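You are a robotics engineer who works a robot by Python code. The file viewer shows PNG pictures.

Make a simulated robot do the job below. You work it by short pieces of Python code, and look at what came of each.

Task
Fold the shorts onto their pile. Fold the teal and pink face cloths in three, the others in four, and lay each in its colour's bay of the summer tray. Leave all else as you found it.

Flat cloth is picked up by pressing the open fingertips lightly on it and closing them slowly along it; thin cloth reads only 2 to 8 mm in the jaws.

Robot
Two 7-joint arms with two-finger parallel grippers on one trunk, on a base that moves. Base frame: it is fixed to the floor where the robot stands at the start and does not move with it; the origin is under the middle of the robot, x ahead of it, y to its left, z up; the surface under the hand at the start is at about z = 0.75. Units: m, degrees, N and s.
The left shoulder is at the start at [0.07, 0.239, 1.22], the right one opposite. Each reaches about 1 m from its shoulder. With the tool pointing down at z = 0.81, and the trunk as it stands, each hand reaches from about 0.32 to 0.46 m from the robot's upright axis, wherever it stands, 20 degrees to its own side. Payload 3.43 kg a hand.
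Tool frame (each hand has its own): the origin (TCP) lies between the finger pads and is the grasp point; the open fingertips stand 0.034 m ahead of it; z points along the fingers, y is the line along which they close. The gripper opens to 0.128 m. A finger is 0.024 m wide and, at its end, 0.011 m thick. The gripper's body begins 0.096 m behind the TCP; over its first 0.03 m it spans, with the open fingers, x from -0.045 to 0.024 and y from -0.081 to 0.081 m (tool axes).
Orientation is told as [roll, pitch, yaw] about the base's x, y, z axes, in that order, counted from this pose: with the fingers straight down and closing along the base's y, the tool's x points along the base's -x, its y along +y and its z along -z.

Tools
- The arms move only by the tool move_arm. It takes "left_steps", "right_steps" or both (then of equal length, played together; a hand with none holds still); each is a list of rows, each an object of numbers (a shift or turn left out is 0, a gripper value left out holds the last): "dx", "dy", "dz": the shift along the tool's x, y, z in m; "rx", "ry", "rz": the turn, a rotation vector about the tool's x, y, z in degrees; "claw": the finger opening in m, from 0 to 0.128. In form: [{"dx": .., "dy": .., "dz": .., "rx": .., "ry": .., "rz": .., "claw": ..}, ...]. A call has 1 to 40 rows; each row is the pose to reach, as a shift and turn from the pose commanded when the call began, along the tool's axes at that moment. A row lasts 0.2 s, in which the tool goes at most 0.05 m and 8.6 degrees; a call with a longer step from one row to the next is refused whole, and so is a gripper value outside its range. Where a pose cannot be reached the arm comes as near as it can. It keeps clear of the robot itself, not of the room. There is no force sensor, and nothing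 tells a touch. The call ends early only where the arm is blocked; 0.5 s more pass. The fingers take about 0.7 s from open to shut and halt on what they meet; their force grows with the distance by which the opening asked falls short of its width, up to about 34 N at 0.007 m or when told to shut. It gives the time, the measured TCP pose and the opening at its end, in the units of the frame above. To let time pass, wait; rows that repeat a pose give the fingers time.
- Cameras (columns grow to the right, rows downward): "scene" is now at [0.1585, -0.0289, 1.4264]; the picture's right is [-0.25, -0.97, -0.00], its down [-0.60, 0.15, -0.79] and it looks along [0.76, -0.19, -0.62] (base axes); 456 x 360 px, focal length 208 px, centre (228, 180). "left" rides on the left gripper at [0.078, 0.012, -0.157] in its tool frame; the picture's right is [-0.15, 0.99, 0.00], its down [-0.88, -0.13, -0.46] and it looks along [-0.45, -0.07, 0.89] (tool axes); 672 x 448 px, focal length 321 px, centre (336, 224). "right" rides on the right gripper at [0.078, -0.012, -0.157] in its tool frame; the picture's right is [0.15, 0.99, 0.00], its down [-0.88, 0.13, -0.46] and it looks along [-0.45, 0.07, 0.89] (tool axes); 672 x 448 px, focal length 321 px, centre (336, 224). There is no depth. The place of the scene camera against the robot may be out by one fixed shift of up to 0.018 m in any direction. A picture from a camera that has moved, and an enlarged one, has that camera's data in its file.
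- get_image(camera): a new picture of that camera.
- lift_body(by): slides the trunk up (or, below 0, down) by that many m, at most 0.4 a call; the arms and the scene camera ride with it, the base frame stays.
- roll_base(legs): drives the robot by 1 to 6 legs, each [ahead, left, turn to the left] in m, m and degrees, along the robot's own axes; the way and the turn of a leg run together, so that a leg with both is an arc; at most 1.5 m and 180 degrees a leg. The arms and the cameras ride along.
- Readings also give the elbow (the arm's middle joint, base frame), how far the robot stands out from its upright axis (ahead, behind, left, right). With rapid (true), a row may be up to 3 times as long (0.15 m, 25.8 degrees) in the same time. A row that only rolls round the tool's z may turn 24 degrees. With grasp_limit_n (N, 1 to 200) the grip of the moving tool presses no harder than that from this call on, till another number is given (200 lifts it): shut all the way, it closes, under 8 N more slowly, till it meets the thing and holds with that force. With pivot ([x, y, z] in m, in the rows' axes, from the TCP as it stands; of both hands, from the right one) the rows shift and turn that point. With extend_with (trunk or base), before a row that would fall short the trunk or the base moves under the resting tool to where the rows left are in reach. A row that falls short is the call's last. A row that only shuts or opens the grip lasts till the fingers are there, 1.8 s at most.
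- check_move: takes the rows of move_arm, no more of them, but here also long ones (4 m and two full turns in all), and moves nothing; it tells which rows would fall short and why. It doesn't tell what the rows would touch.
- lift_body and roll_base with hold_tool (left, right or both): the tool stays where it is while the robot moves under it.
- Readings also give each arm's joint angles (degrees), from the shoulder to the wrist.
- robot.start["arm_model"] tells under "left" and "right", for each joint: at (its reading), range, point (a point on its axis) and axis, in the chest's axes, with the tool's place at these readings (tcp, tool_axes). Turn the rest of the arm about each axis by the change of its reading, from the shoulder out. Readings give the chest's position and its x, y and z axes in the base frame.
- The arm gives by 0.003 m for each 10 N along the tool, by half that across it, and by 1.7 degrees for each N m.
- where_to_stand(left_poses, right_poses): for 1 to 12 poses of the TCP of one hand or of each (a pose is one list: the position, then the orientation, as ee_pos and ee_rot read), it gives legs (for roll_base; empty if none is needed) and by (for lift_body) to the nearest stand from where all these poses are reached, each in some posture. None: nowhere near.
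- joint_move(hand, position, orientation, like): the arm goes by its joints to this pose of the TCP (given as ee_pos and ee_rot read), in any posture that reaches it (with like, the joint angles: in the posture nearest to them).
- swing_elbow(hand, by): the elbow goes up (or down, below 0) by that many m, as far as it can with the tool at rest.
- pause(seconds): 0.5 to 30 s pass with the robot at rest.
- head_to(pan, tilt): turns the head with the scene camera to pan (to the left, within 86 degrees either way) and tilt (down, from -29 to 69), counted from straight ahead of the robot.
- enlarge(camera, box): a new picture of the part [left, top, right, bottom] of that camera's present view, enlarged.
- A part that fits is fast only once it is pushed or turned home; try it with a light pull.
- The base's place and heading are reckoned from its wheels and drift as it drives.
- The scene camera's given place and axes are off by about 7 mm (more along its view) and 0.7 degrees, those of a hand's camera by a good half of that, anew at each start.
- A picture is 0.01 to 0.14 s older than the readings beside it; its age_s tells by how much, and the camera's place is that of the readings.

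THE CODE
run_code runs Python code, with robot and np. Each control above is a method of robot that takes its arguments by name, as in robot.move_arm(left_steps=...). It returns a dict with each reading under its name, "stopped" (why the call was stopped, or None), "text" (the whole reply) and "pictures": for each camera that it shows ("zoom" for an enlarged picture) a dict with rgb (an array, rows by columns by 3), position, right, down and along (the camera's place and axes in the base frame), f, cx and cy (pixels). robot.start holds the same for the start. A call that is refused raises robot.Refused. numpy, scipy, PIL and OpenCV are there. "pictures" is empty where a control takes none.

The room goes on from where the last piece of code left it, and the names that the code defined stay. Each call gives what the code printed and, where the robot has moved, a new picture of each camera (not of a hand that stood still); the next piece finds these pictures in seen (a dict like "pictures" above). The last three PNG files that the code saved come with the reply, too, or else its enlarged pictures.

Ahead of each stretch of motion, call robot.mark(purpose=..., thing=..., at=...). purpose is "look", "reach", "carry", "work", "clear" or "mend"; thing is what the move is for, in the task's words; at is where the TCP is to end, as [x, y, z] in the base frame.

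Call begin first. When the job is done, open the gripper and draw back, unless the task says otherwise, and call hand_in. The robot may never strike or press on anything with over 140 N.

Request:
begin()

```text
The code runs in /workdir/runs/start0.
time_s: 0.0
left_ee_pos: [0.5612, -0.0654, 1.2645]
left_ee_rot: [0.2, 0.1, 0.0]
left_width: 0.1279
left_joint angles: [108.9, 3.7, -72.0, 77.9, -74.4, 111.8, -99.8]
left_elbow: [0.4734, 0.2347, 1.3686]
right_ee_pos: [0.4186, -0.4346, 1.2894]
right_ee_rot: [0.1, 0.1, 0.0]
right_width: 0.1281
right_joint angles: [-4.5, 124.1, 28.0, 109.5, -50.5, 96.4, -148.1]
right_elbow: [0.1177, -0.5861, 1.4709]
trunk travel left (down, up): [-0.7, 0.24]
robot x, y, heading: [0.0011, 0.0031, -0.3]
stands out: [0.607, 0.299, 0.31, 0.676]
chest position: [0.0042, -0.0025, 1.2186]
chest axes: [[1.0, 0.0, -0.0034], [0.0, 1.0, 0.0019], [0.0034, -0.0019, 1.0]]
head pan, tilt: [-14.2, 38.0]
at 0 s; pictures: scene, right, left
```

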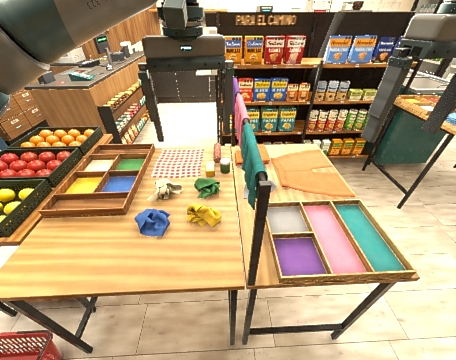

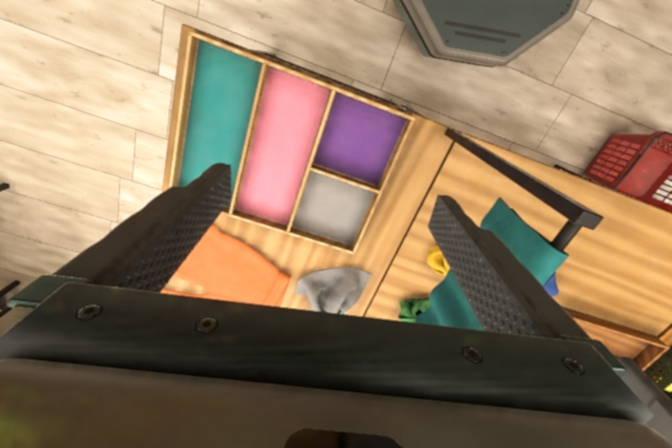

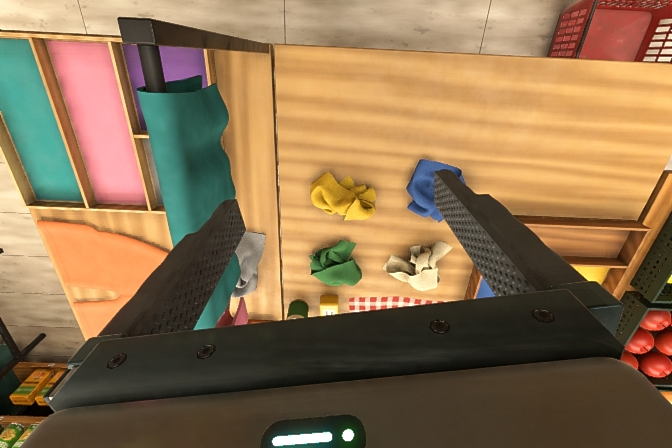

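```python
import json
print(robot.start.keys())
print(robot.start['text'])
print(robot.start['arm_model'])
for k,v in robot.start['pictures'].items():
    print(k,{a:(b if a!='rgb' else b.shape) for a,b in v.items()})
r=robot.enlarge(camera='scene',box=[220,120,430,290])
r=robot.enlarge(camera='scene',box=[200,60,320,220])
r=robot.enlarge(camera='scene',box=[30,120,250,290])
```

```text
dict_keys(['stopped', 'text', 'time_s', 'left_ee_pos', 'left_ee_rot', 'left_width', 'left_joint angles', 'left_elbow', 'right_ee_pos', 'right_ee_rot', 'right_width', 'right_joint angles', 'right_elbow', 'trunk travel left (down, up)', 'robot x, y, heading', 'stands out', 'chest position', 'chest axes', 'head pan, tilt', 'pictures', 'arm_model'])
time_s: 0.0
left_ee_pos: [0.5612, -0.0654, 1.2645]
left_ee_rot: [0.2, 0.1, 0.0]
left_width: 0.1279
left_joint angles: [108.9, 3.7, -72.0, 77.9, -74.4, 111.8, -99.8]
left_elbow: [0.4734, 0.2347, 1.3686]
right_ee_pos: [0.4186, -0.4346, 1.2894]
right_ee_rot: [0.1, 0.1, 0.0]
right_width: 0.1281
right_joint angles: [-4.5, 124.1, 28.0, 109.5, -50.5, 96.4, -148.1]
right_elbow: [0.1177, -0.5861, 1.4709]
trunk travel left (down, up): [-0.7, 0.24]
robot x, y, heading: [0.0011, 0.0031, -0.3]
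stands out: [0.607, 0.299, 0.31, 0.676]
chest position: [0.0042, -0.0025, 1.2186]
chest axes: [[1.0, 0.0, -0.0034], [0.0, 1.0, 0.0019], [0.0034, -0.0019, 1.0]]
head pan, tilt: [-14.2, 38.0]
{'left': {'at': [108.92, 3.73, -72.05, 77.93, -74.42, 111.79, -99.78], 'range': [[-66.0, 170.0], [-23.0, 147.0], [-147.0, 147.0], [2.0, 144.0], [-164.0, 164.0], [-115.0, 115.0], [-172.0, 172.0]], 'point': [[0.0658, 0.1656, 0.0003], [0.0658, 0.2417, 0.0001], [0.187, 0.2502, 0.0421], [0.4684, 0.2389, 0.1503], [0.5155, 0.1491, 0.199], [0.5511, -0.0602, 0.2847], [0.5514, -0.0603, 0.2297]], 'axis': [[0.0, -1.0, 0.0019], [-0.3275, 0.0018, 0.9448], [-0.9428, -0.0657, -0.3267], [0.3305, -0.3093, -0.8917], [-0.1556, 0.914, -0.3747], [0.9854, 0.1699, 0.0052], [-0.0058, 0.0028, 1.0]], 'slides': [False, False, False, False, False, False, False], 'tcp': [0.5525, -0.0608, 0.0487], 'tool_axes': [[-1.0, 0.0, -0.0058], [0.0, 1.0, -0.0028], [0.0058, -0.0028, -1.0]]}, 'right': {'at': [-4.47, 124.14, 27.96, 109.54, -50.51, 96.39, -148.14], 'range': [[-66.0, 170.0], [-23.0, 147.0], [-147.0, 147.0], [2.0, 144.0], [-164.0, 164.0], [-115.0, 115.0], [-172.0, 172.0]], 'point': [[0.0658, -0.161, 0.0009], [0.0658, -0.2371, 0.001], [0.0712, -0.3434, 0.0732], [0.1134, -0.5827, 0.2519], [0.2155, -0.5487, 0.285], [0.4085, -0.4285, 0.3112], [0.4089, -0.4287, 0.2562]], 'axis': [[0.0, -1.0, 0.0019], [-0.9972, 0.0001, 0.0745], [0.0418, -0.8266, 0.5612], [-0.4131, 0.4971, 0.763], [0.8434, 0.525, 0.1145], [-0.5279, 0.8493, -0.0056], [0.0058, -0.003, -1.0]], 'slides': [False, False, False, False, False, False, False], 'tcp': [0.4099, -0.4292, 0.0752], 'tool_axes': [[-1.0, 0.0, -0.0058], [0.0, 1.0, -0.003], [0.0058, -0.003, -1.0]]}}
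scene {'position': array([ 0.1585, -0.0289,  1.4264]), 'right': array([-0.2452, -0.9695, -0.001 ]), 'down': array([-0.6001,  0.1526, -0.7853]), 'along': array([ 0.7614, -0.192 , -0.6192]), 'f': 207.8, 'cx': 228.0, 'cy': 180.0, 'age_s': 0.031, 'rgb': (360, 456, 3)}
right {'position': array([ 0.3404, -0.4446,  1.4466]), 'right': array([-0.1448,  0.9894,  0.001 ]), 'down': array([0.8815, 0.1286, 0.4544]), 'along': array([ 0.4495,  0.0667, -0.8907]), 'f': 321.0, 'cx': 336.0, 'cy': 224.0, 'age_s': 0.022, 'rgb': (448, 672, 3)}
left {'position': array([ 0.4834, -0.0552,  1.4197]), 'right': array([ 1.482e-01,  9.889e-01, -6.000e-04]), 'down': array([ 0.8806, -0.1318,  0.4553]), 'along': array([ 0.4502, -0.068 , -0.8904]), 'f': 321.0, 'cx': 336.0, 'cy': 224.0, 'age_s': 0.028, 'rgb': (448, 672, 3)}
at 0 s; pictures: 002_zoom.png, 003_zoom.png, 004_zoom.png
```

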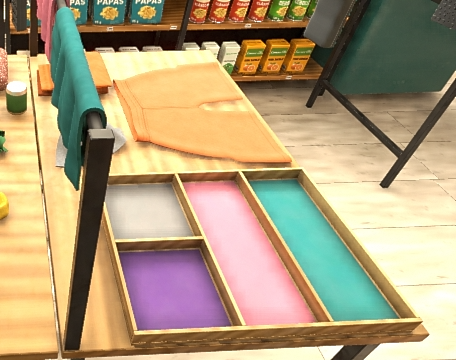

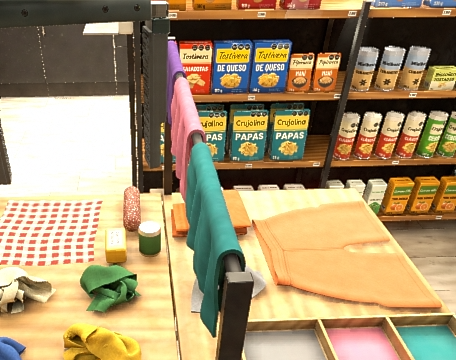

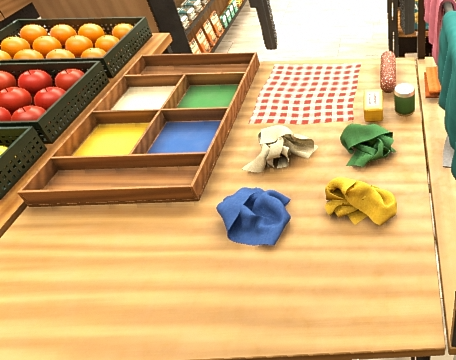

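```python
r=robot.enlarge(camera='scene',box=[255,190,425,300])
r=robot.enlarge(camera='scene',box=[225,130,365,220])
r=robot.enlarge(camera='right',box=[140,10,480,330])
```

```text
at 0 s; pictures: 005_zoom.png, 006_zoom.png, 007_zoom.png
```

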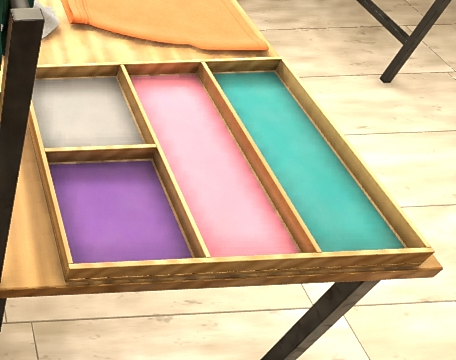

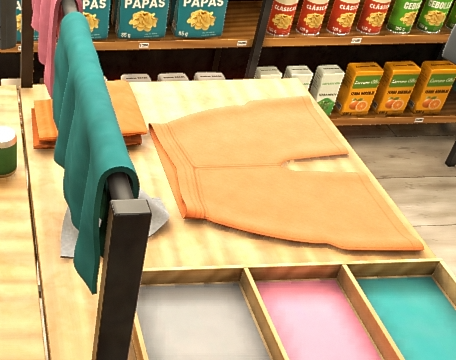

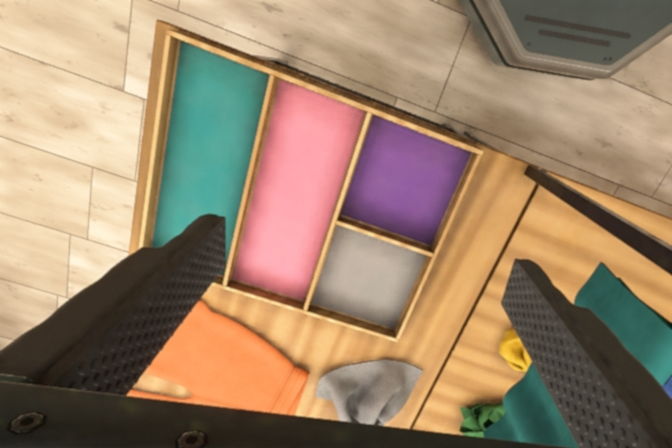

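```python
r=robot.enlarge(camera='scene',box=[30,135,165,235])
r=robot.enlarge(camera='left',box=[280,130,500,330])
r=robot.enlarge(camera='left',box=[0,0,300,340])
```

```text
at 0 s; pictures: 008_zoom.png, 009_zoom.png, 010_zoom.png
```

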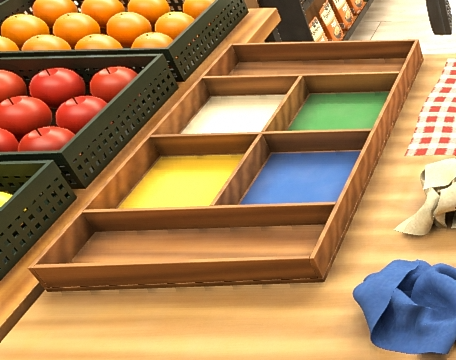

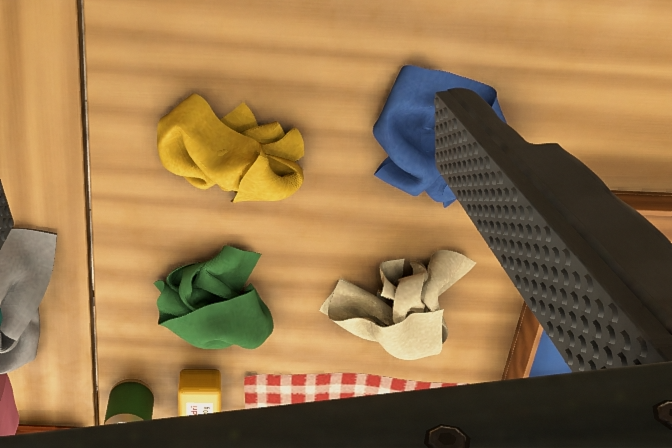

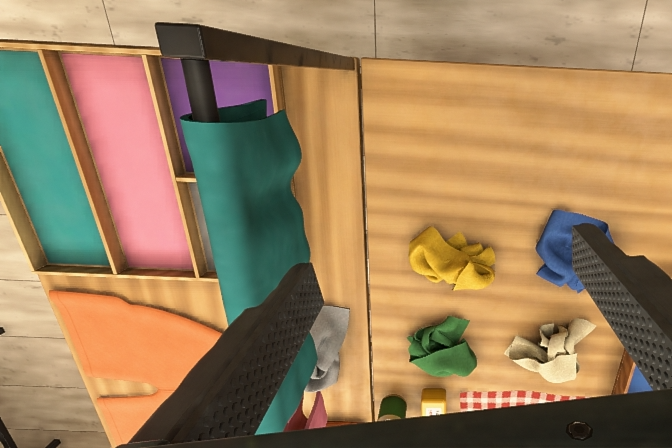

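```python
import cv2
from PIL import Image
from scipy.spatial.transform import Rotation as Rot
np.set_printoptions(precision=4,suppress=True,linewidth=150)
def ray(p,u,v):
    d=np.array(p['along'])+np.array(p['right'])*(u-p['cx'])/p['f']+np.array(p['down'])*(v-p['cy'])/p['f']
    return np.array(p['position']),d/np.linalg.norm(d)
def onz(p,u,v,z=0.75):
    o,d=ray(p,u,v); return o+d*(z-o[2])/d[2]
def proj(p,X):
    X=np.array(X,float)-np.array(p['position'])
    a=X@np.array(p['along'])
    return np.array([p['cx']+p['f']*(X@np.array(p['right']))/a,p['cy']+p['f']*(X@np.array(p['down']))/a]).T
def tri(*obs):
    A=np.zeros((3,3));b=np.zeros(3)
    for p,u,v in obs:
        o,d=ray(p,u,v);M=np.eye(3)-np.outer(d,d);A+=M;b+=M@o
    X=np.linalg.solve(A,b)
    return X,[np.round(proj(p,X)-[u,v],1) for p,u,v in obs]
def ortho(p,x0,x1,y0,y1,z=0.75,res=0.001,grid=0.05,name=None):
    # top view: up = +x, left = +y
    xs=np.arange(x1,x0,-res);ys=np.arange(y1,y0,-res)
    X,Y=np.meshgrid(xs,ys,indexing='ij')
    P=np.stack([X.ravel(),Y.ravel(),np.full(X.size,z)],1)
    uv=proj(p,P).astype(np.float32)
    im=cv2.remap(np.ascontiguousarray(p['rgb']).astype(np.uint8),uv[:,0].reshape(X.shape)-0.5,uv[:,1].reshape(X.shape)-0.5,cv2.INTER_CUBIC)
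    if grid:
        ov=im.copy()
        for gx in np.arange(np.ceil(x0/grid)*grid,x1,grid):
            r_=int(round((x1-gx)/res));cv2.line(ov,(0,r_),(im.shape[1],r_),(0,0,0),1)
        for gy in np.arange(np.ceil(y0/grid)*grid,y1,grid):
            c=int(round((y1-gy)/res));cv2.line(ov,(c,0),(c,im.shape[0]),(0,0,0),1)
        im=cv2.addWeighted(ov,0.3,im,0.7,0)
        for gx in np.arange(np.ceil(x0/grid)*grid,x1,grid):
            r_=int(round((x1-gx)/res));cv2.putText(im,'%.2f'%gx,(0,r_-2),0,0.35,(0,0,255),1)
        for gy in np.arange(np.ceil(y0/grid)*grid,y1,grid):
            c=int(round((y1-gy)/res));cv2.putText(im,'%.2f'%gy,(c+2,10),0,0.35,(255,0,0),1)
    if name: Image.fromarray(im).save(name)
    return im
S0=robot.start['pictures']
ortho(S0['scene'],0.2,1.4,-0.9,0.7,res=0.0015,grid=0.1,name='o_scene.png')
ortho(S0['right'],0.2,1.1,-0.9,0.1,res=0.0012,grid=0.1,name='o_right.png')
ortho(S0['left'],0.2,1.2,-0.8,0.7,res=0.0015,grid=0.1,name='o_left.png')
```

```text
at 0 s; pictures: o_scene.png, o_right.png, o_left.png
```

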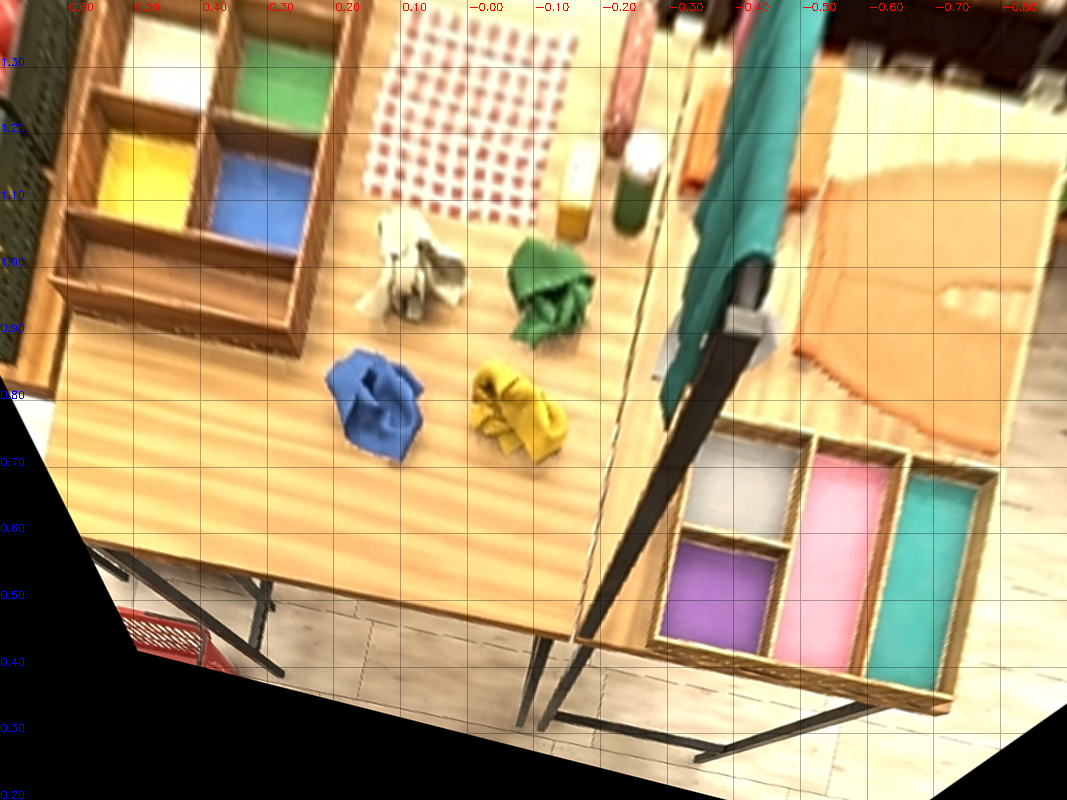

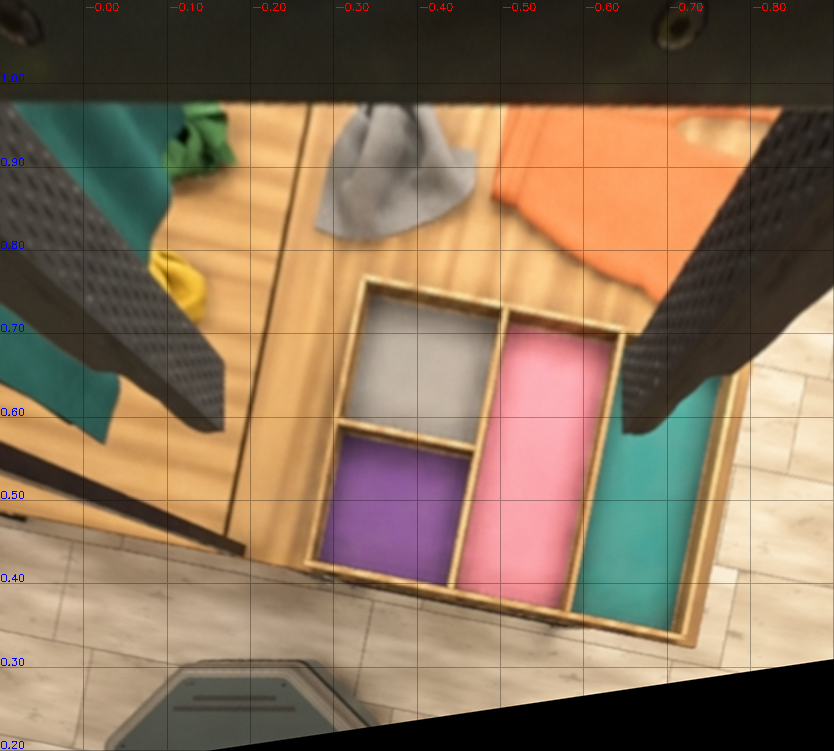

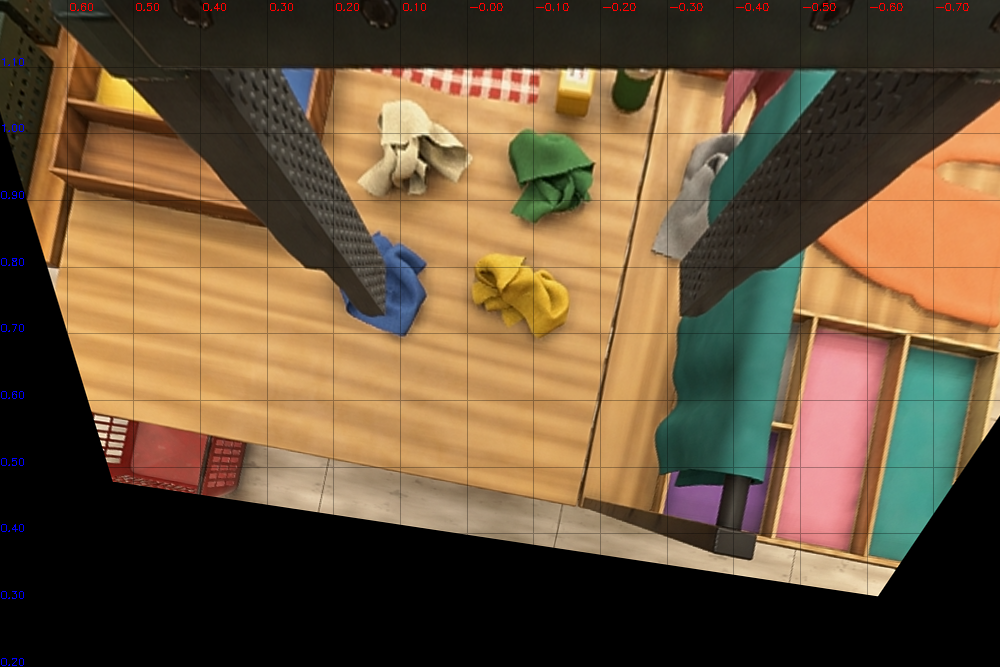

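```python
s,r_,l=S0['scene'],S0['right'],S0['left']
print('post top',tri((s,264.5,183),(l,137,27),(r_,592,219)))
for nm,uv in dict(greenleg=(399,209),greenleg2=(361,170),shelf1=(365,158),shelf2=(300,165),legnear=(336,338),legL=(244,345)).items():
    print(nm,onz(s,*uv,z=0))
for nm,uv in dict(nearR=(419,278),farR=(320,145),nearL=(247,287),farL=(234,145)).items():
    print(nm,onz(s,*uv,z=0.75))
ortho(s,-0.5,2.6,-2.6,0.6,z=0,res=0.004,grid=0.2,name='o_floor.png')
r=robot.enlarge(camera='scene',box=[300,60,456,260])
```

```text
post top (array([ 0.4436, -0.179 ,  1.1703]), [array([2.5, 0.7]), array([ 5.4, -2.8]), array([0.2, 4.5])])
greenleg [ 1.0888 -1.9223  0.    ]
greenleg2 [ 1.7106 -2.0381  0.    ]
shelf1 [ 1.9212 -2.2808 -0.    ]
shelf2 [ 1.9825 -1.3947  0.    ]
legnear [ 0.3668 -0.7086  0.    ]
legL [ 0.4638 -0.1959  0.    ]
nearR [ 0.3313 -0.7194  0.75  ]
farR [ 1.2048 -0.9267  0.75  ]
nearL [ 0.4426 -0.1624  0.75  ]
farL [ 1.3467 -0.3702  0.75  ]
at 0 s; pictures: o_floor.png
```

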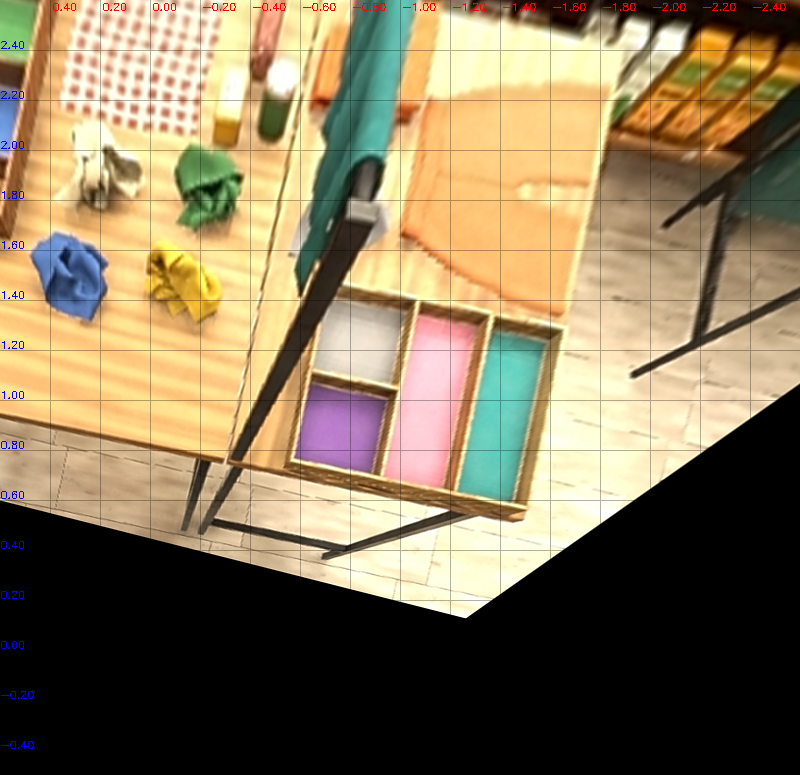

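```python
print('corner',tri((s,418.5,277.5),(r_,183,25)))
robot.mark(purpose='look',thing='floor beside the table with the shorts',at=list(robot.start['right_ee_pos']))
r=robot.head_to(pan=-68,tilt=42)
print(r['text'])
```

```text
corner (array([ 0.3297, -0.7329,  0.7409]), [array([2.6, 1.4]), array([2., 4.])])
time_s: 1.6
left_ee_pos: [0.561, -0.0653, 1.2645]
left_ee_rot: [0.2, 0.1, 0.0]
left_width: 0.1279
left_joint angles: [108.9, 3.7, -72.0, 77.9, -74.4, 111.9, -99.8]
left_elbow: [0.4734, 0.2347, 1.3686]
right_ee_pos: [0.4184, -0.4345, 1.2892]
right_ee_rot: [0.2, 0.1, 0.0]
right_width: 0.1281
right_joint angles: [-4.5, 124.1, 28.0, 109.6, -50.5, 96.4, -148.1]
right_elbow: [0.1185, -0.586, 1.4719]
trunk travel left (down, up): [-0.7, 0.24]
robot x, y, heading: [0.0011, 0.0031, -0.3]
stands out: [0.607, 0.299, 0.31, 0.676]
chest position: [0.0042, -0.0025, 1.2186]
chest axes: [[1.0, 0.0, -0.0034], [0.0, 1.0, 0.0019], [0.0034, -0.0019, 1.0]]
head pan, tilt: [-68.0, 42.0]
at 2 s; pictures: scene
```

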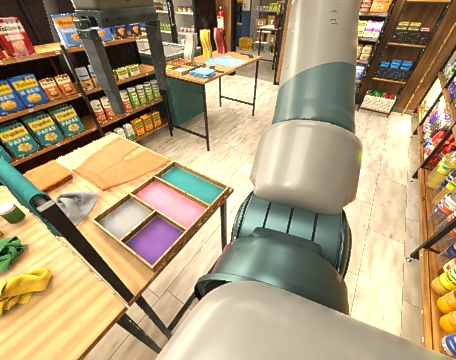

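```python
s2=seen['scene']
ortho(s2,-1.2,2.4,-3.2,0.4,z=0,res=0.004,grid=0.2,name='o_floor.png')
Image.fromarray(s2['rgb']).resize((1368,1080),Image.BICUBIC).save('big.png')
for nm,uv in dict(a=(208,150),b=(252,117),c=(172,135),d=(413,258),e=(418,140),f=(422,340)).items():
    print(nm,onz(s2,*uv,z=0))
```

```text
a [ 1.103  -1.9609  0.    ]
b [ 0.874  -3.0195 -0.    ]
c [ 1.7038 -2.0986  0.    ]
d [-0.8718 -1.2779  0.    ]
e [-1.3156 -3.1961  0.    ]
f [-0.8046 -0.7374  0.    ]
at 2 s; pictures: o_floor.png, big.png
```

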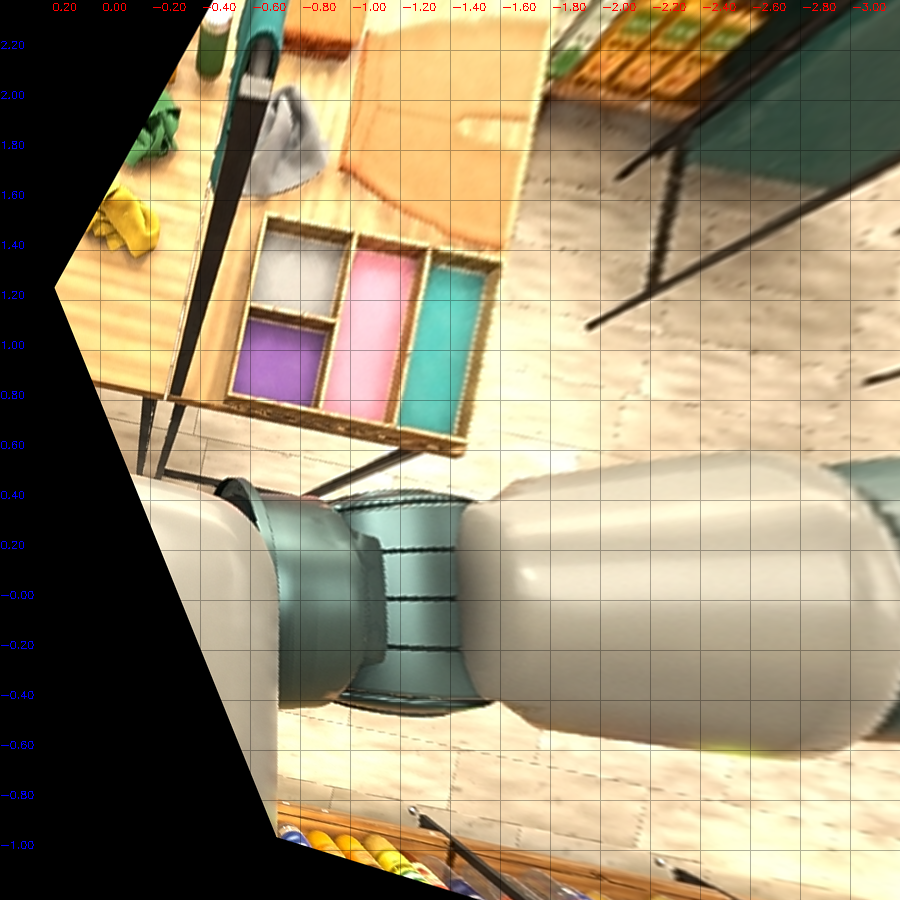

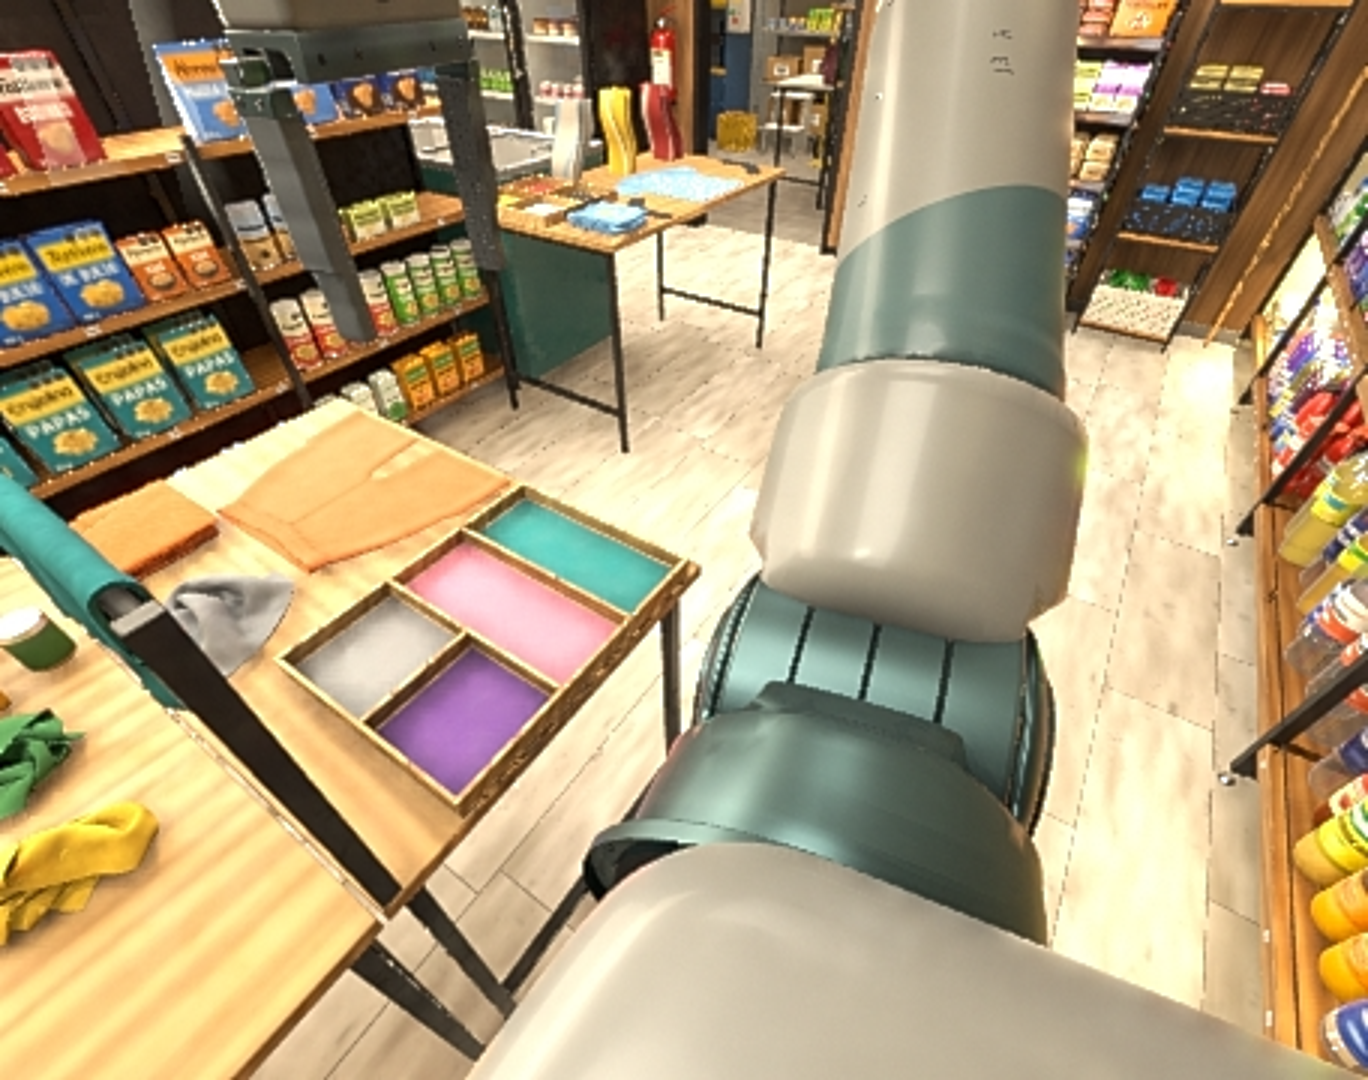

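```python
r=robot.enlarge(camera='scene',box=[160,20,266,104])
r=robot.enlarge(camera='scene',box=[15,125,125,235])
r=robot.enlarge(camera='scene',box=[65,120,185,205])
```

```text
at 2 s; pictures: 014_zoom.png, 015_zoom.png, 016_zoom.png
```

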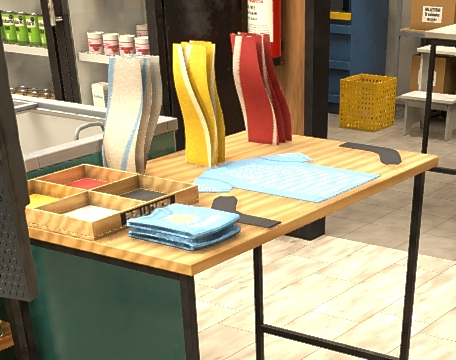

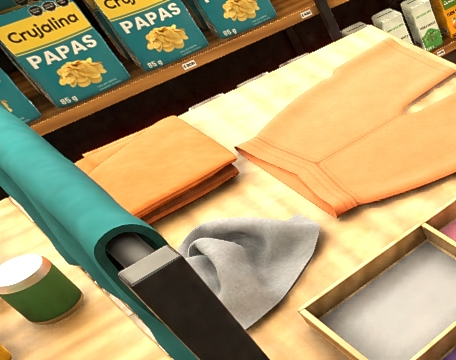

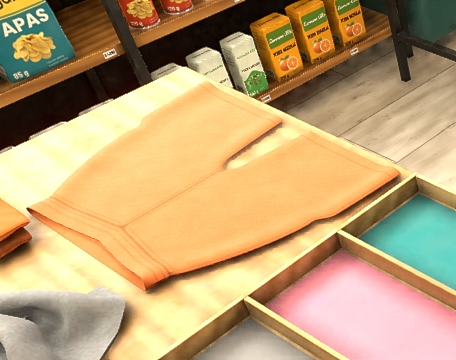

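```python
from scipy.optimize import least_squares
AM=robot.start['arm_model']
R0=np.diag([-1.,1,-1])
def rpy2R(rpy): return Rot.from_euler('xyz',rpy,degrees=True).as_matrix()@R0
def R2rpy(R): return Rot.from_matrix(R@R0.T).as_euler('xyz',degrees=True)
def rotm(a,t):
    K=np.array([[0,-a[2],a[1]],[a[2],0,-a[0]],[-a[1],a[0],0]])
    return np.eye(3)+np.sin(t)*K+(1-np.cos(t))*K@K
_AX={h:[np.array(a)/np.linalg.norm(a) for a in AM[h]['axis']] for h in AM}
_PT={h:[np.array(a) for a in AM[h]['point']] for h in AM}
def fk(h,q,full=False):
    m=AM[h];R=np.eye(3);t=np.zeros(3);pts=[];axs=[]
    for i in range(7):
        a=_AX[h][i];p=_PT[h][i]
        pts.append(R@p+t);axs.append(R@a)
        Ri=rotm(a,np.radians(q[i]-m['at'][i]))
        t=t+R@(p-Ri@p);R=R@Ri
    P=R@np.array(m['tcp'])+t;Rt=R@np.array(m['tool_axes']).T
    return (P,Rt,pts,axs) if full else (P,Rt)
def ik(h,P,Rt,q0,iters=80,marg=3):
    q=np.array(q0,float);lo,hi=np.array(AM[h]['range']).T;lo=lo+marg;hi=hi-marg
    for it in range(iters):
        p,R,pts,axs=fk(h,q,True)
        e=np.r_[P-p,0.3*Rot.from_matrix(Rt@R.T).as_rotvec()]
        if np.linalg.norm(e)<3e-4: return q,True
        J=np.array([np.r_[np.cross(axs[i],p-pts[i]),0.3*axs[i]] for i in range(7)]).T
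        act=np.ones(7)
        for _ in range(3):
            Ja=J*act
            dq=np.degrees(Ja.T@np.linalg.solve(Ja@Ja.T+1e-4*np.eye(6),e))
            bad=((q<=lo)&(dq<0))|((q>=hi)&(dq>0))
            if not bad.any(): break
            act[bad]=0
        m=np.abs(dq).max()
        if m>20:dq*=20/m
        q=np.clip(q+dq,lo,hi)
    return q,False
print(fk('left',AM['left']['at']))
for h in ['left','right']:
    print(h,fk(h,np.zeros(7),True))
rng=np.random.default_rng(0)
def iks(h,P,Rt,n=12):
    lo,hi=np.array(AM[h]['range']).T;out=[]
    for i in range(n):
        q,ok=ik(h,P,Rt,lo+(hi-lo)*rng.random(7),iters=40)
        if ok: out.append(q)
    return out
for x in [0.3,0.4,0.5,0.6,0.7,0.78,0.85]:
    for yaw in [0,90,180,-90]:
        w=robot.where_to_stand(right_poses=[[x,-0.2,0.78,0,0,yaw]])
        print(x,yaw,{k:w[k] for k in w if k in('legs','by')},len(iks('right',np.array([x,-0.2,0.78-1.2186]),rpy2R([0,0,yaw]),6)))
print(w['text'])
```

```text
(array([ 0.5525, -0.0608,  0.0487]), array([[-1.    ,  0.    ,  0.0058],
       [ 0.    ,  1.    , -0.0028],
       [-0.0058, -0.0028, -1.    ]]))
left (array([ 0.0695,  0.2399, -1.0009]), array([[-1.    ,  0.    ,  0.0035],
       [ 0.0001,  1.    , -0.002 ],
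       [-0.0035, -0.002 , -1.    ]]), [array([0.0658, 0.1656, 0.0003]), array([0.0657, 0.2417, 0.0002]), array([ 0.0662,  0.2415, -0.1284]), array([ 0.0999,  0.2409, -0.4282]), array([ 0.0677,  0.2408, -0.536 ]), array([ 0.0686,  0.2404, -0.7649]), array([ 0.0688,  0.2403, -0.8199])], [array([ 0.    , -1.    ,  0.0019]), array([1.    , 0.    , 0.0035]), array([-0.0035,  0.0019,  1.    ]), array([ 0.0001, -1.    ,  0.0019]), array([-0.0035,  0.0019,  1.    ]), array([-0.    , -1.    ,  0.0019]), array([-0.0035,  0.002 ,  1.    ])])
right (array([ 0.069 , -0.2388, -1.0001]), array([[-1.    ,  0.0001,  0.0033],
       [ 0.0001,  1.    , -0.0018],
       [-0.0033, -0.0018, -1.    ]]), [array([ 0.0658, -0.161 ,  0.0009]), array([ 0.0658, -0.2371,  0.001 ]), array([ 0.0663, -0.2374, -0.1276]), array([ 0.0999, -0.2379, -0.4274]), array([ 0.0676, -0.2381, -0.5352]), array([ 0.0684, -0.2385, -0.7641]), array([ 0.0685, -0.2385, -0.8191])], [array([ 0.    , -1.    ,  0.0019]), array([-1.    , -0.    , -0.0034]), array([ 0.0034, -0.0019, -1.    ]), array([ 0.    , -1.    ,  0.0019]), array([ 0.0034, -0.0018, -1.    ]), array([-0.    , -1.    ,  0.0018]), array([ 0.0033, -0.0018, -1.    ])])
0.3 0 {'legs': [], 'by': 0.1} 0
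0.3 90 {'legs': [], 'by': 0.1} 0
0.3 180 {'legs': [], 'by': 0.1} 0
0.3 -90 {'legs': [], 'by': 0.1} 0
0.4 0 {'legs': [], 'by': 0.0} 0
0.4 90 {'legs': [], 'by': 0.0} 1
0.4 180 {'legs': [], 'by': 0.0} 1
0.4 -90 {'legs': [], 'by': 0.0} 1
0.5 0 {'legs': [], 'by': 0.0} 4
0.5 90 {'legs': [], 'by': 0.0} 1
0.5 180 {'legs': [], 'by': 0.0} 1
0.5 -90 {'legs': [], 'by': 0.0} 3
0.6 0 {'legs': [], 'by': 0.0} 2
0.6 90 {'legs': [], 'by': 0.0} 2
0.6 180 {'legs': [], 'by': 0.0} 3
0.6 -90 {'legs': [], 'by': 0.0} 1
0.7 0 {'legs': [[0.075, 0.0, 0.0]], 'by': 0.0} 4
0.7 90 {'legs': [[0.075, 0.0, 0.0]], 'by': 0.0} 1
0.7 180 {'legs': [[0.075, 0.0, 0.0]], 'by': 0.0} 4
0.7 -90 {'legs': [[0.075, 0.0, 0.0]], 'by': 0.0} 2
0.78 0 {'legs': [[0.15, 0.0, 0.0]], 'by': 0.0} 2
0.78 90 {'legs': [[0.15, 0.0, 0.0]], 'by': 0.0} 4
0.78 180 {'legs': [[0.15, 0.0, 0.0]], 'by': 0.0} 4
0.78 -90 {'legs': [[0.15, 0.0, 0.0]], 'by': 0.0} 2
0.85 0 {'legs': [[0.15, 0.0, 0.0], [0.0, 0.0, 15.0]], 'by': 0.0} 0
0.85 90 {'legs': [[0.15, 0.0, 0.0], [0.0, 0.0, 15.0]], 'by': 0.0} 0
0.85 180 {'legs': [[0.15, 0.0, 0.0], [0.0, 0.0, 15.0]], 'by': 0.0} 0
0.85 -90 {'legs': [[0.15, 0.0, 0.0], [0.0, 0.0, 15.0]], 'by': 0.0} 0
legs: [[0.15, 0.0, 0.0], [0.0, 0.0, 15.0]]
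by: 0.0
at 2 s; pictures: scene
```

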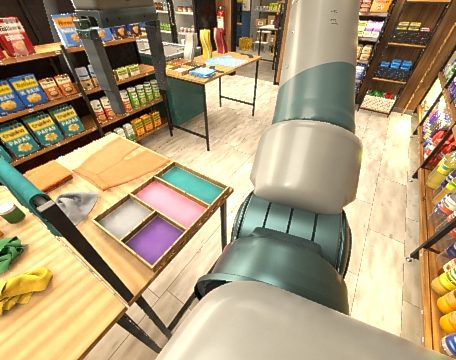

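```python
robot.mark(purpose='reach',thing='shorts',at=[0.95,-0.65,1.36])
r=robot.lift_body(by=0.1)
r=robot.roll_base(legs=[[-0.1,-0.75,0],[0,-0.658,78.8],[0.11,-0.53,0]])
print(r['text'])
r=robot.head_to(pan=0,tilt=48)
```

```text
time_s: 15.4
left_ee_pos: [0.9606, -0.6659, 1.3635]
left_ee_rot: [0.1, 0.1, 79.6]
left_width: 0.1279
left_joint angles: [108.9, 3.8, -72.1, 78.0, -74.4, 111.8, -99.7]
left_elbow: [0.6486, -0.6955, 1.4691]
right_ee_pos: [1.2972, -0.8716, 1.3898]
right_ee_rot: [0.0, 0.1, 79.6]
right_width: 0.1281
right_joint angles: [-4.6, 124.0, 28.1, 109.6, -50.5, 96.5, -148.1]
right_elbow: [1.3952, -1.1938, 1.5698]
trunk travel left (down, up): [-0.801, 0.139]
robot x, y, heading: [0.7946, -1.2038, 79.5]
stands out: [0.607, 0.299, 0.311, 0.676]
chest position: [0.798, -1.1998, 1.3208]
chest axes: [[0.1813, 0.9834, -0.0033], [-0.9834, 0.1813, 0.0014], [0.002, 0.003, 1.0]]
head pan, tilt: [-68.0, 42.0]
cut short: leg 2
at 17 s; pictures: scene, right, left
```

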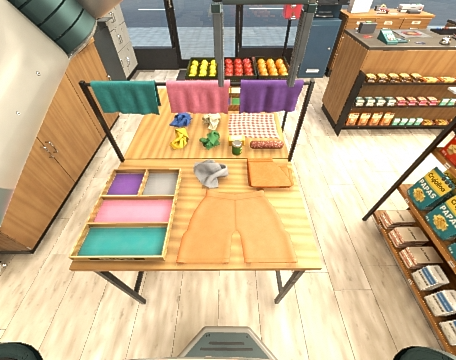

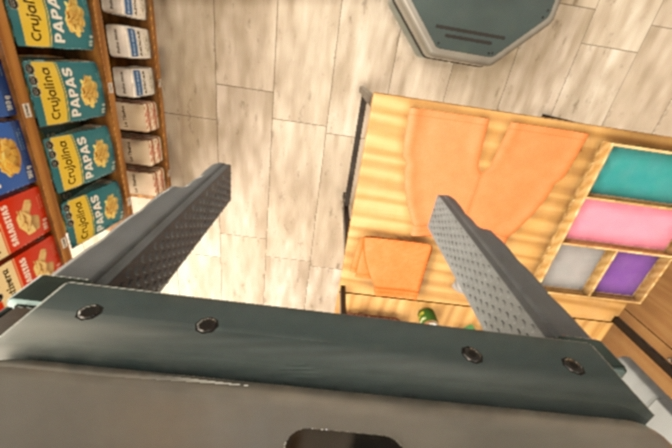

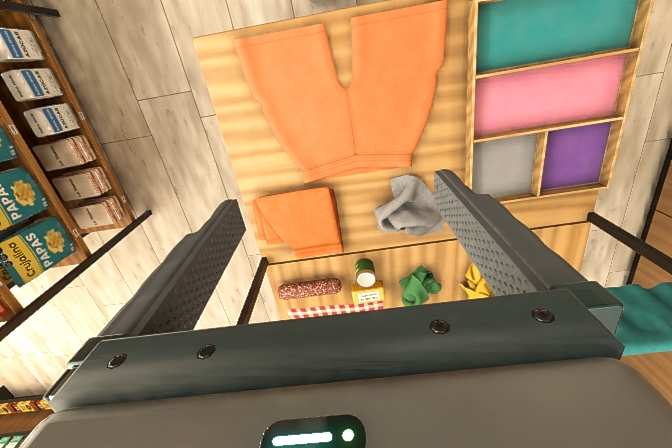

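```python
print(r['text'], r['stopped'])
class F: pass
TF=F(); TF.o=np.array([0.7946,-1.2038,0]); TF.h=79.5
def Rz(a): return Rot.from_euler('z',a,degrees=True).as_matrix()
def T2B(p): return Rz(TF.h)@np.array(p,float)+TF.o
def B2T(p): return Rz(-TF.h)@(np.array(p,float)-TF.o)
def cam(p):
    q=dict(p); q['position']=B2T(p['position'])
    for k in('right','down','along'): q[k]=Rz(-TF.h)@np.array(p[k])
    return q
A={k:cam(v) for k,v in seen.items()}
ortho(A['left'],0.3,1.05,-0.4,0.7,res=0.001,grid=0.05,name='o_left.png')
ortho(A['right'],0.3,1.05,-0.4,0.7,res=0.001,grid=0.05,name='o_right.png')
ortho(A['scene'],0.3,1.05,-0.4,0.7,res=0.001,grid=0.05,name='o_scene.png')
```

```text
time_s: 17.2
left_ee_pos: [0.9612, -0.6647, 1.3641]
left_ee_rot: [0.1, 0.1, 79.5]
left_width: 0.1279
left_joint angles: [108.9, 3.7, -72.1, 78.0, -74.4, 111.8, -99.7]
left_elbow: [0.6452, -0.6946, 1.4707]
right_ee_pos: [1.2986, -0.8705, 1.3904]
right_ee_rot: [0.1, 0.1, 79.6]
right_width: 0.1281
right_joint angles: [-4.5, 124.0, 28.1, 109.6, -50.5, 96.5, -148.1]
right_elbow: [1.3952, -1.1938, 1.5698]
trunk travel left (down, up): [-0.801, 0.139]
robot x, y, heading: [0.7946, -1.2038, 79.5]
stands out: [0.607, 0.299, 0.31, 0.677]
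chest position: [0.7979, -1.2003, 1.319]
chest axes: [[0.1814, 0.9834, -0.0034], [-0.9834, 0.1814, 0.0019], [0.0025, 0.003, 1.0]]
head pan, tilt: [0.0, 47.9] None
at 17 s; pictures: o_left.png, o_right.png, o_scene.png
```

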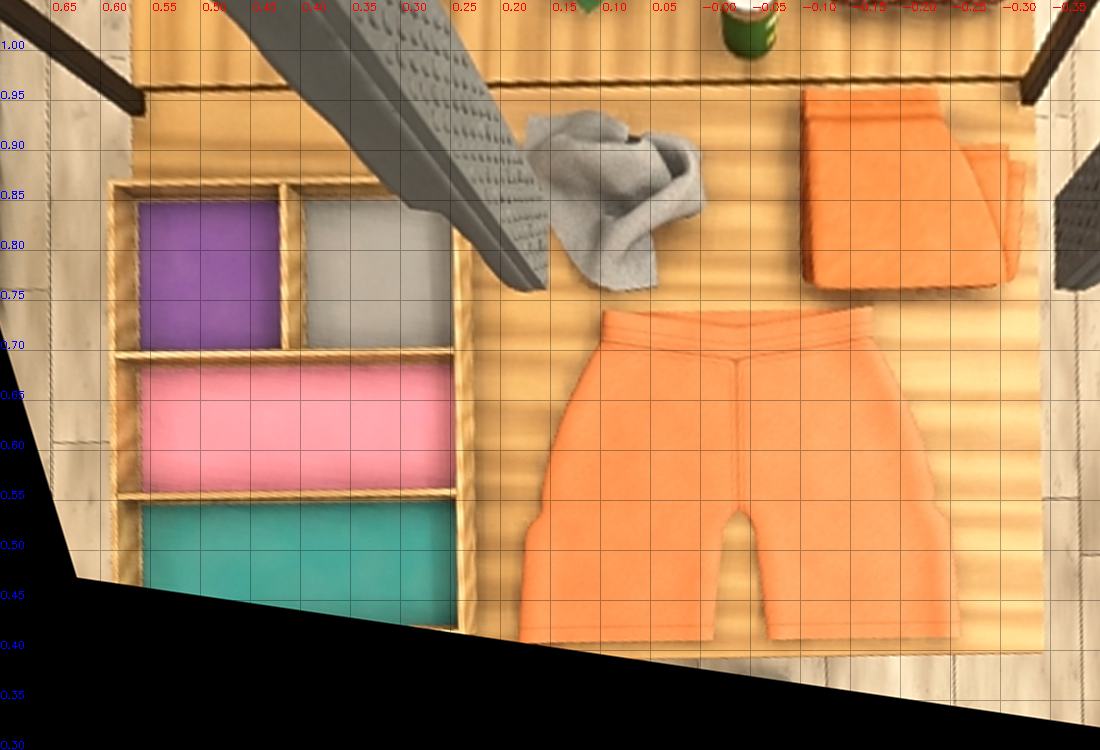

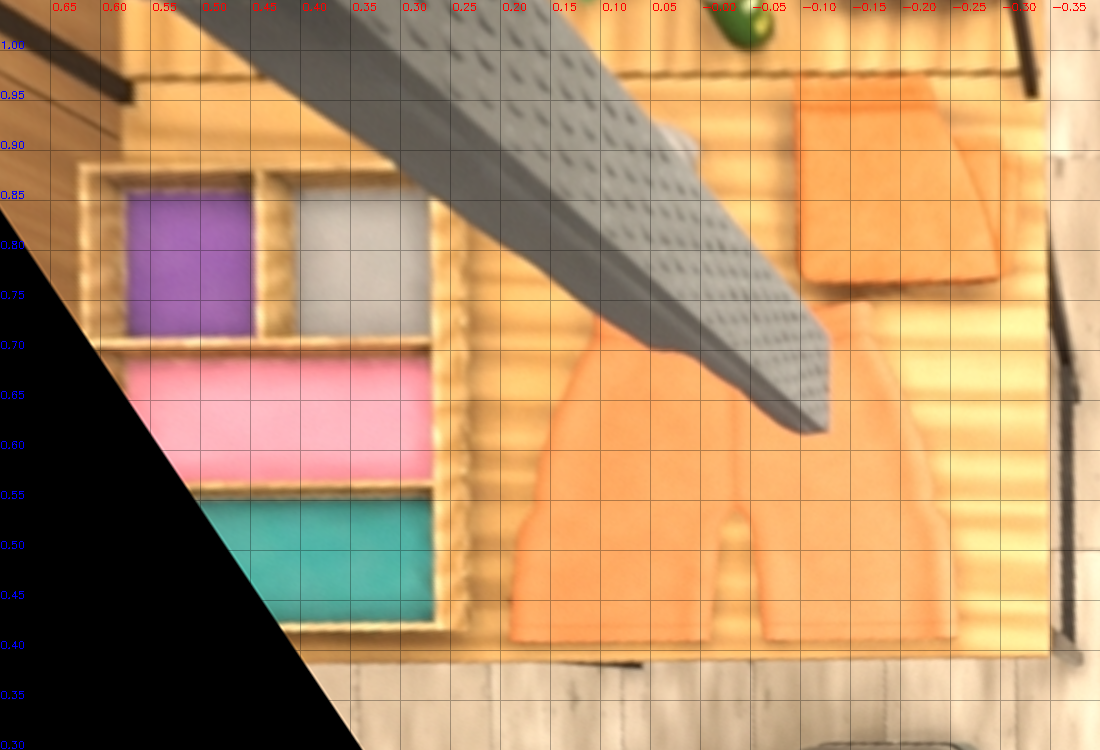

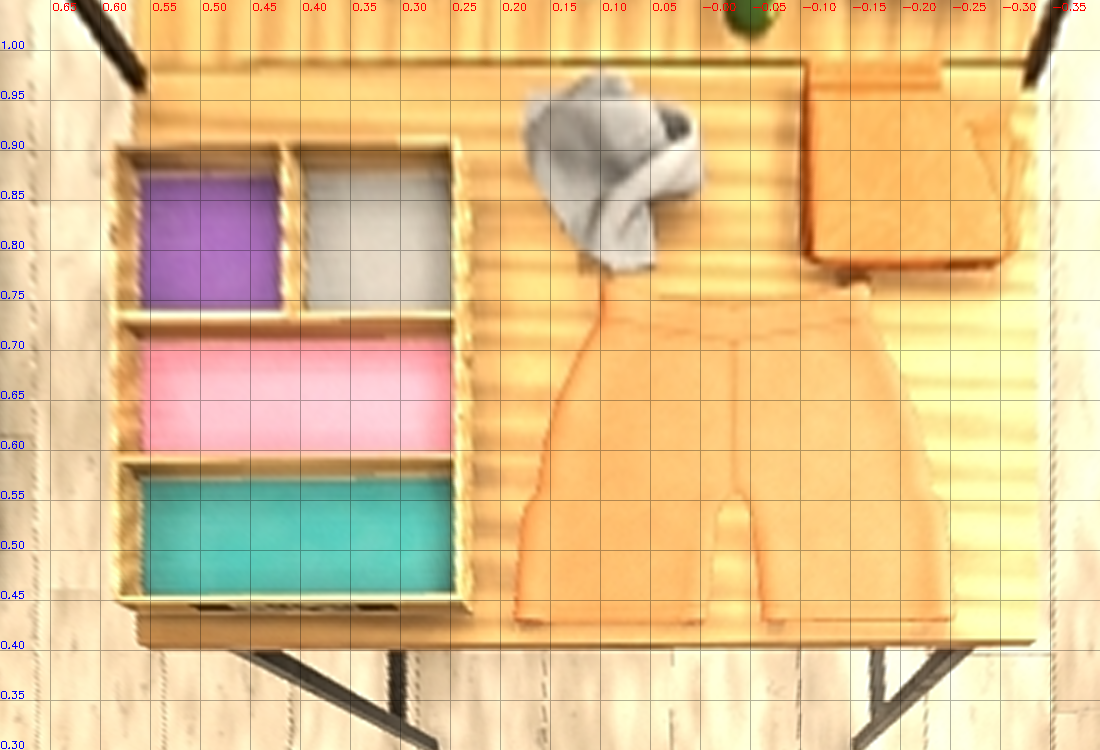

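```python
z1=robot.enlarge(camera='left',box=[235,165,370,275])
z2=robot.enlarge(camera='scene',box=[235,145,305,200])
z3=robot.enlarge(camera='scene',box=[70,50,330,200])
```

```text
at 17 s; pictures: 050_zoom.png, 051_zoom.png, 052_zoom.png
```

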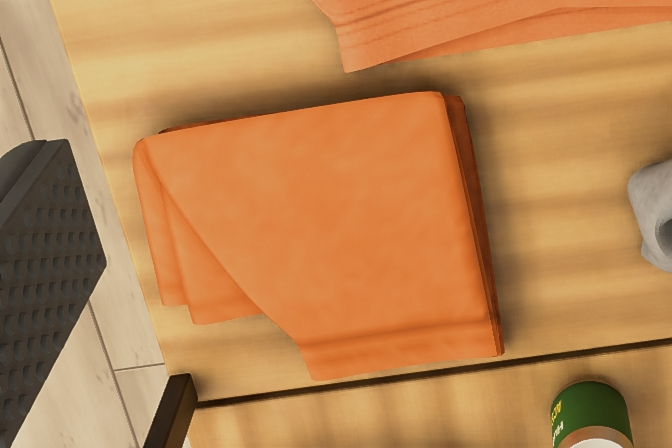

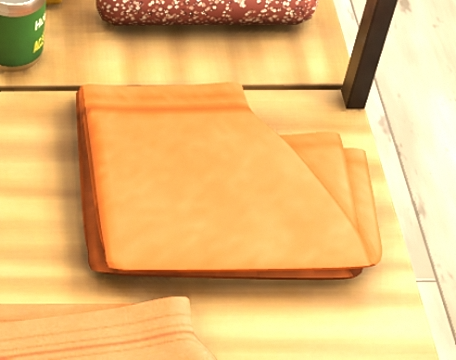

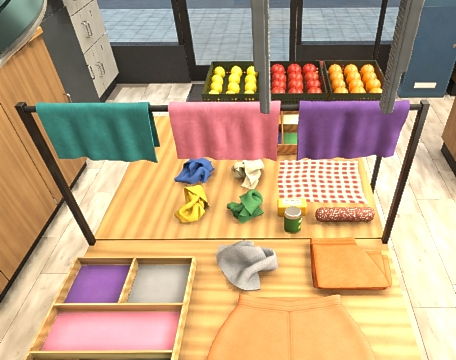

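```python
z1=robot.enlarge(camera='scene',box=[85,235,161,285])
z2=robot.enlarge(camera='scene',box=[76,65,176,135])
z3=robot.enlarge(camera='scene',box=[160,65,320,135])
for z in (z1,z2,z3): print({k:v for k,v in z['pictures']['zoom'].items() if k!='rgb'},z['pictures']['zoom']['rgb'].shape)
```

```text
{'position': array([ 0.8254, -1.0561,  1.5095]), 'right': array([ 0.9834, -0.1816, -0.0019]), 'down': array([-0.1365, -0.7321, -0.6673]), 'along': array([ 0.1198,  0.6565, -0.7448]), 'f': 1246.9, 'cx': 858.0, 'cy': -300.0, 'age_s': 0.035} (360, 456, 3)
{'position': array([ 0.8254, -1.0561,  1.5095]), 'right': array([ 0.9834, -0.1816, -0.0019]), 'down': array([-0.1365, -0.7321, -0.6673]), 'along': array([ 0.1198,  0.6565, -0.7448]), 'f': 947.7, 'cx': 693.1, 'cy': 544.8, 'age_s': 0.035} (360, 456, 3)
{'position': array([ 0.8254, -1.0561,  1.5095]), 'right': array([ 0.9834, -0.1816, -0.0019]), 'down': array([-0.1365, -0.7321, -0.6673]), 'along': array([ 0.1198,  0.6565, -0.7448]), 'f': 592.3, 'cx': 193.8, 'cy': 408.0, 'age_s': 0.035} (360, 456, 3)
at 17 s; pictures: 053_zoom.png, 054_zoom.png, 055_zoom.png
```

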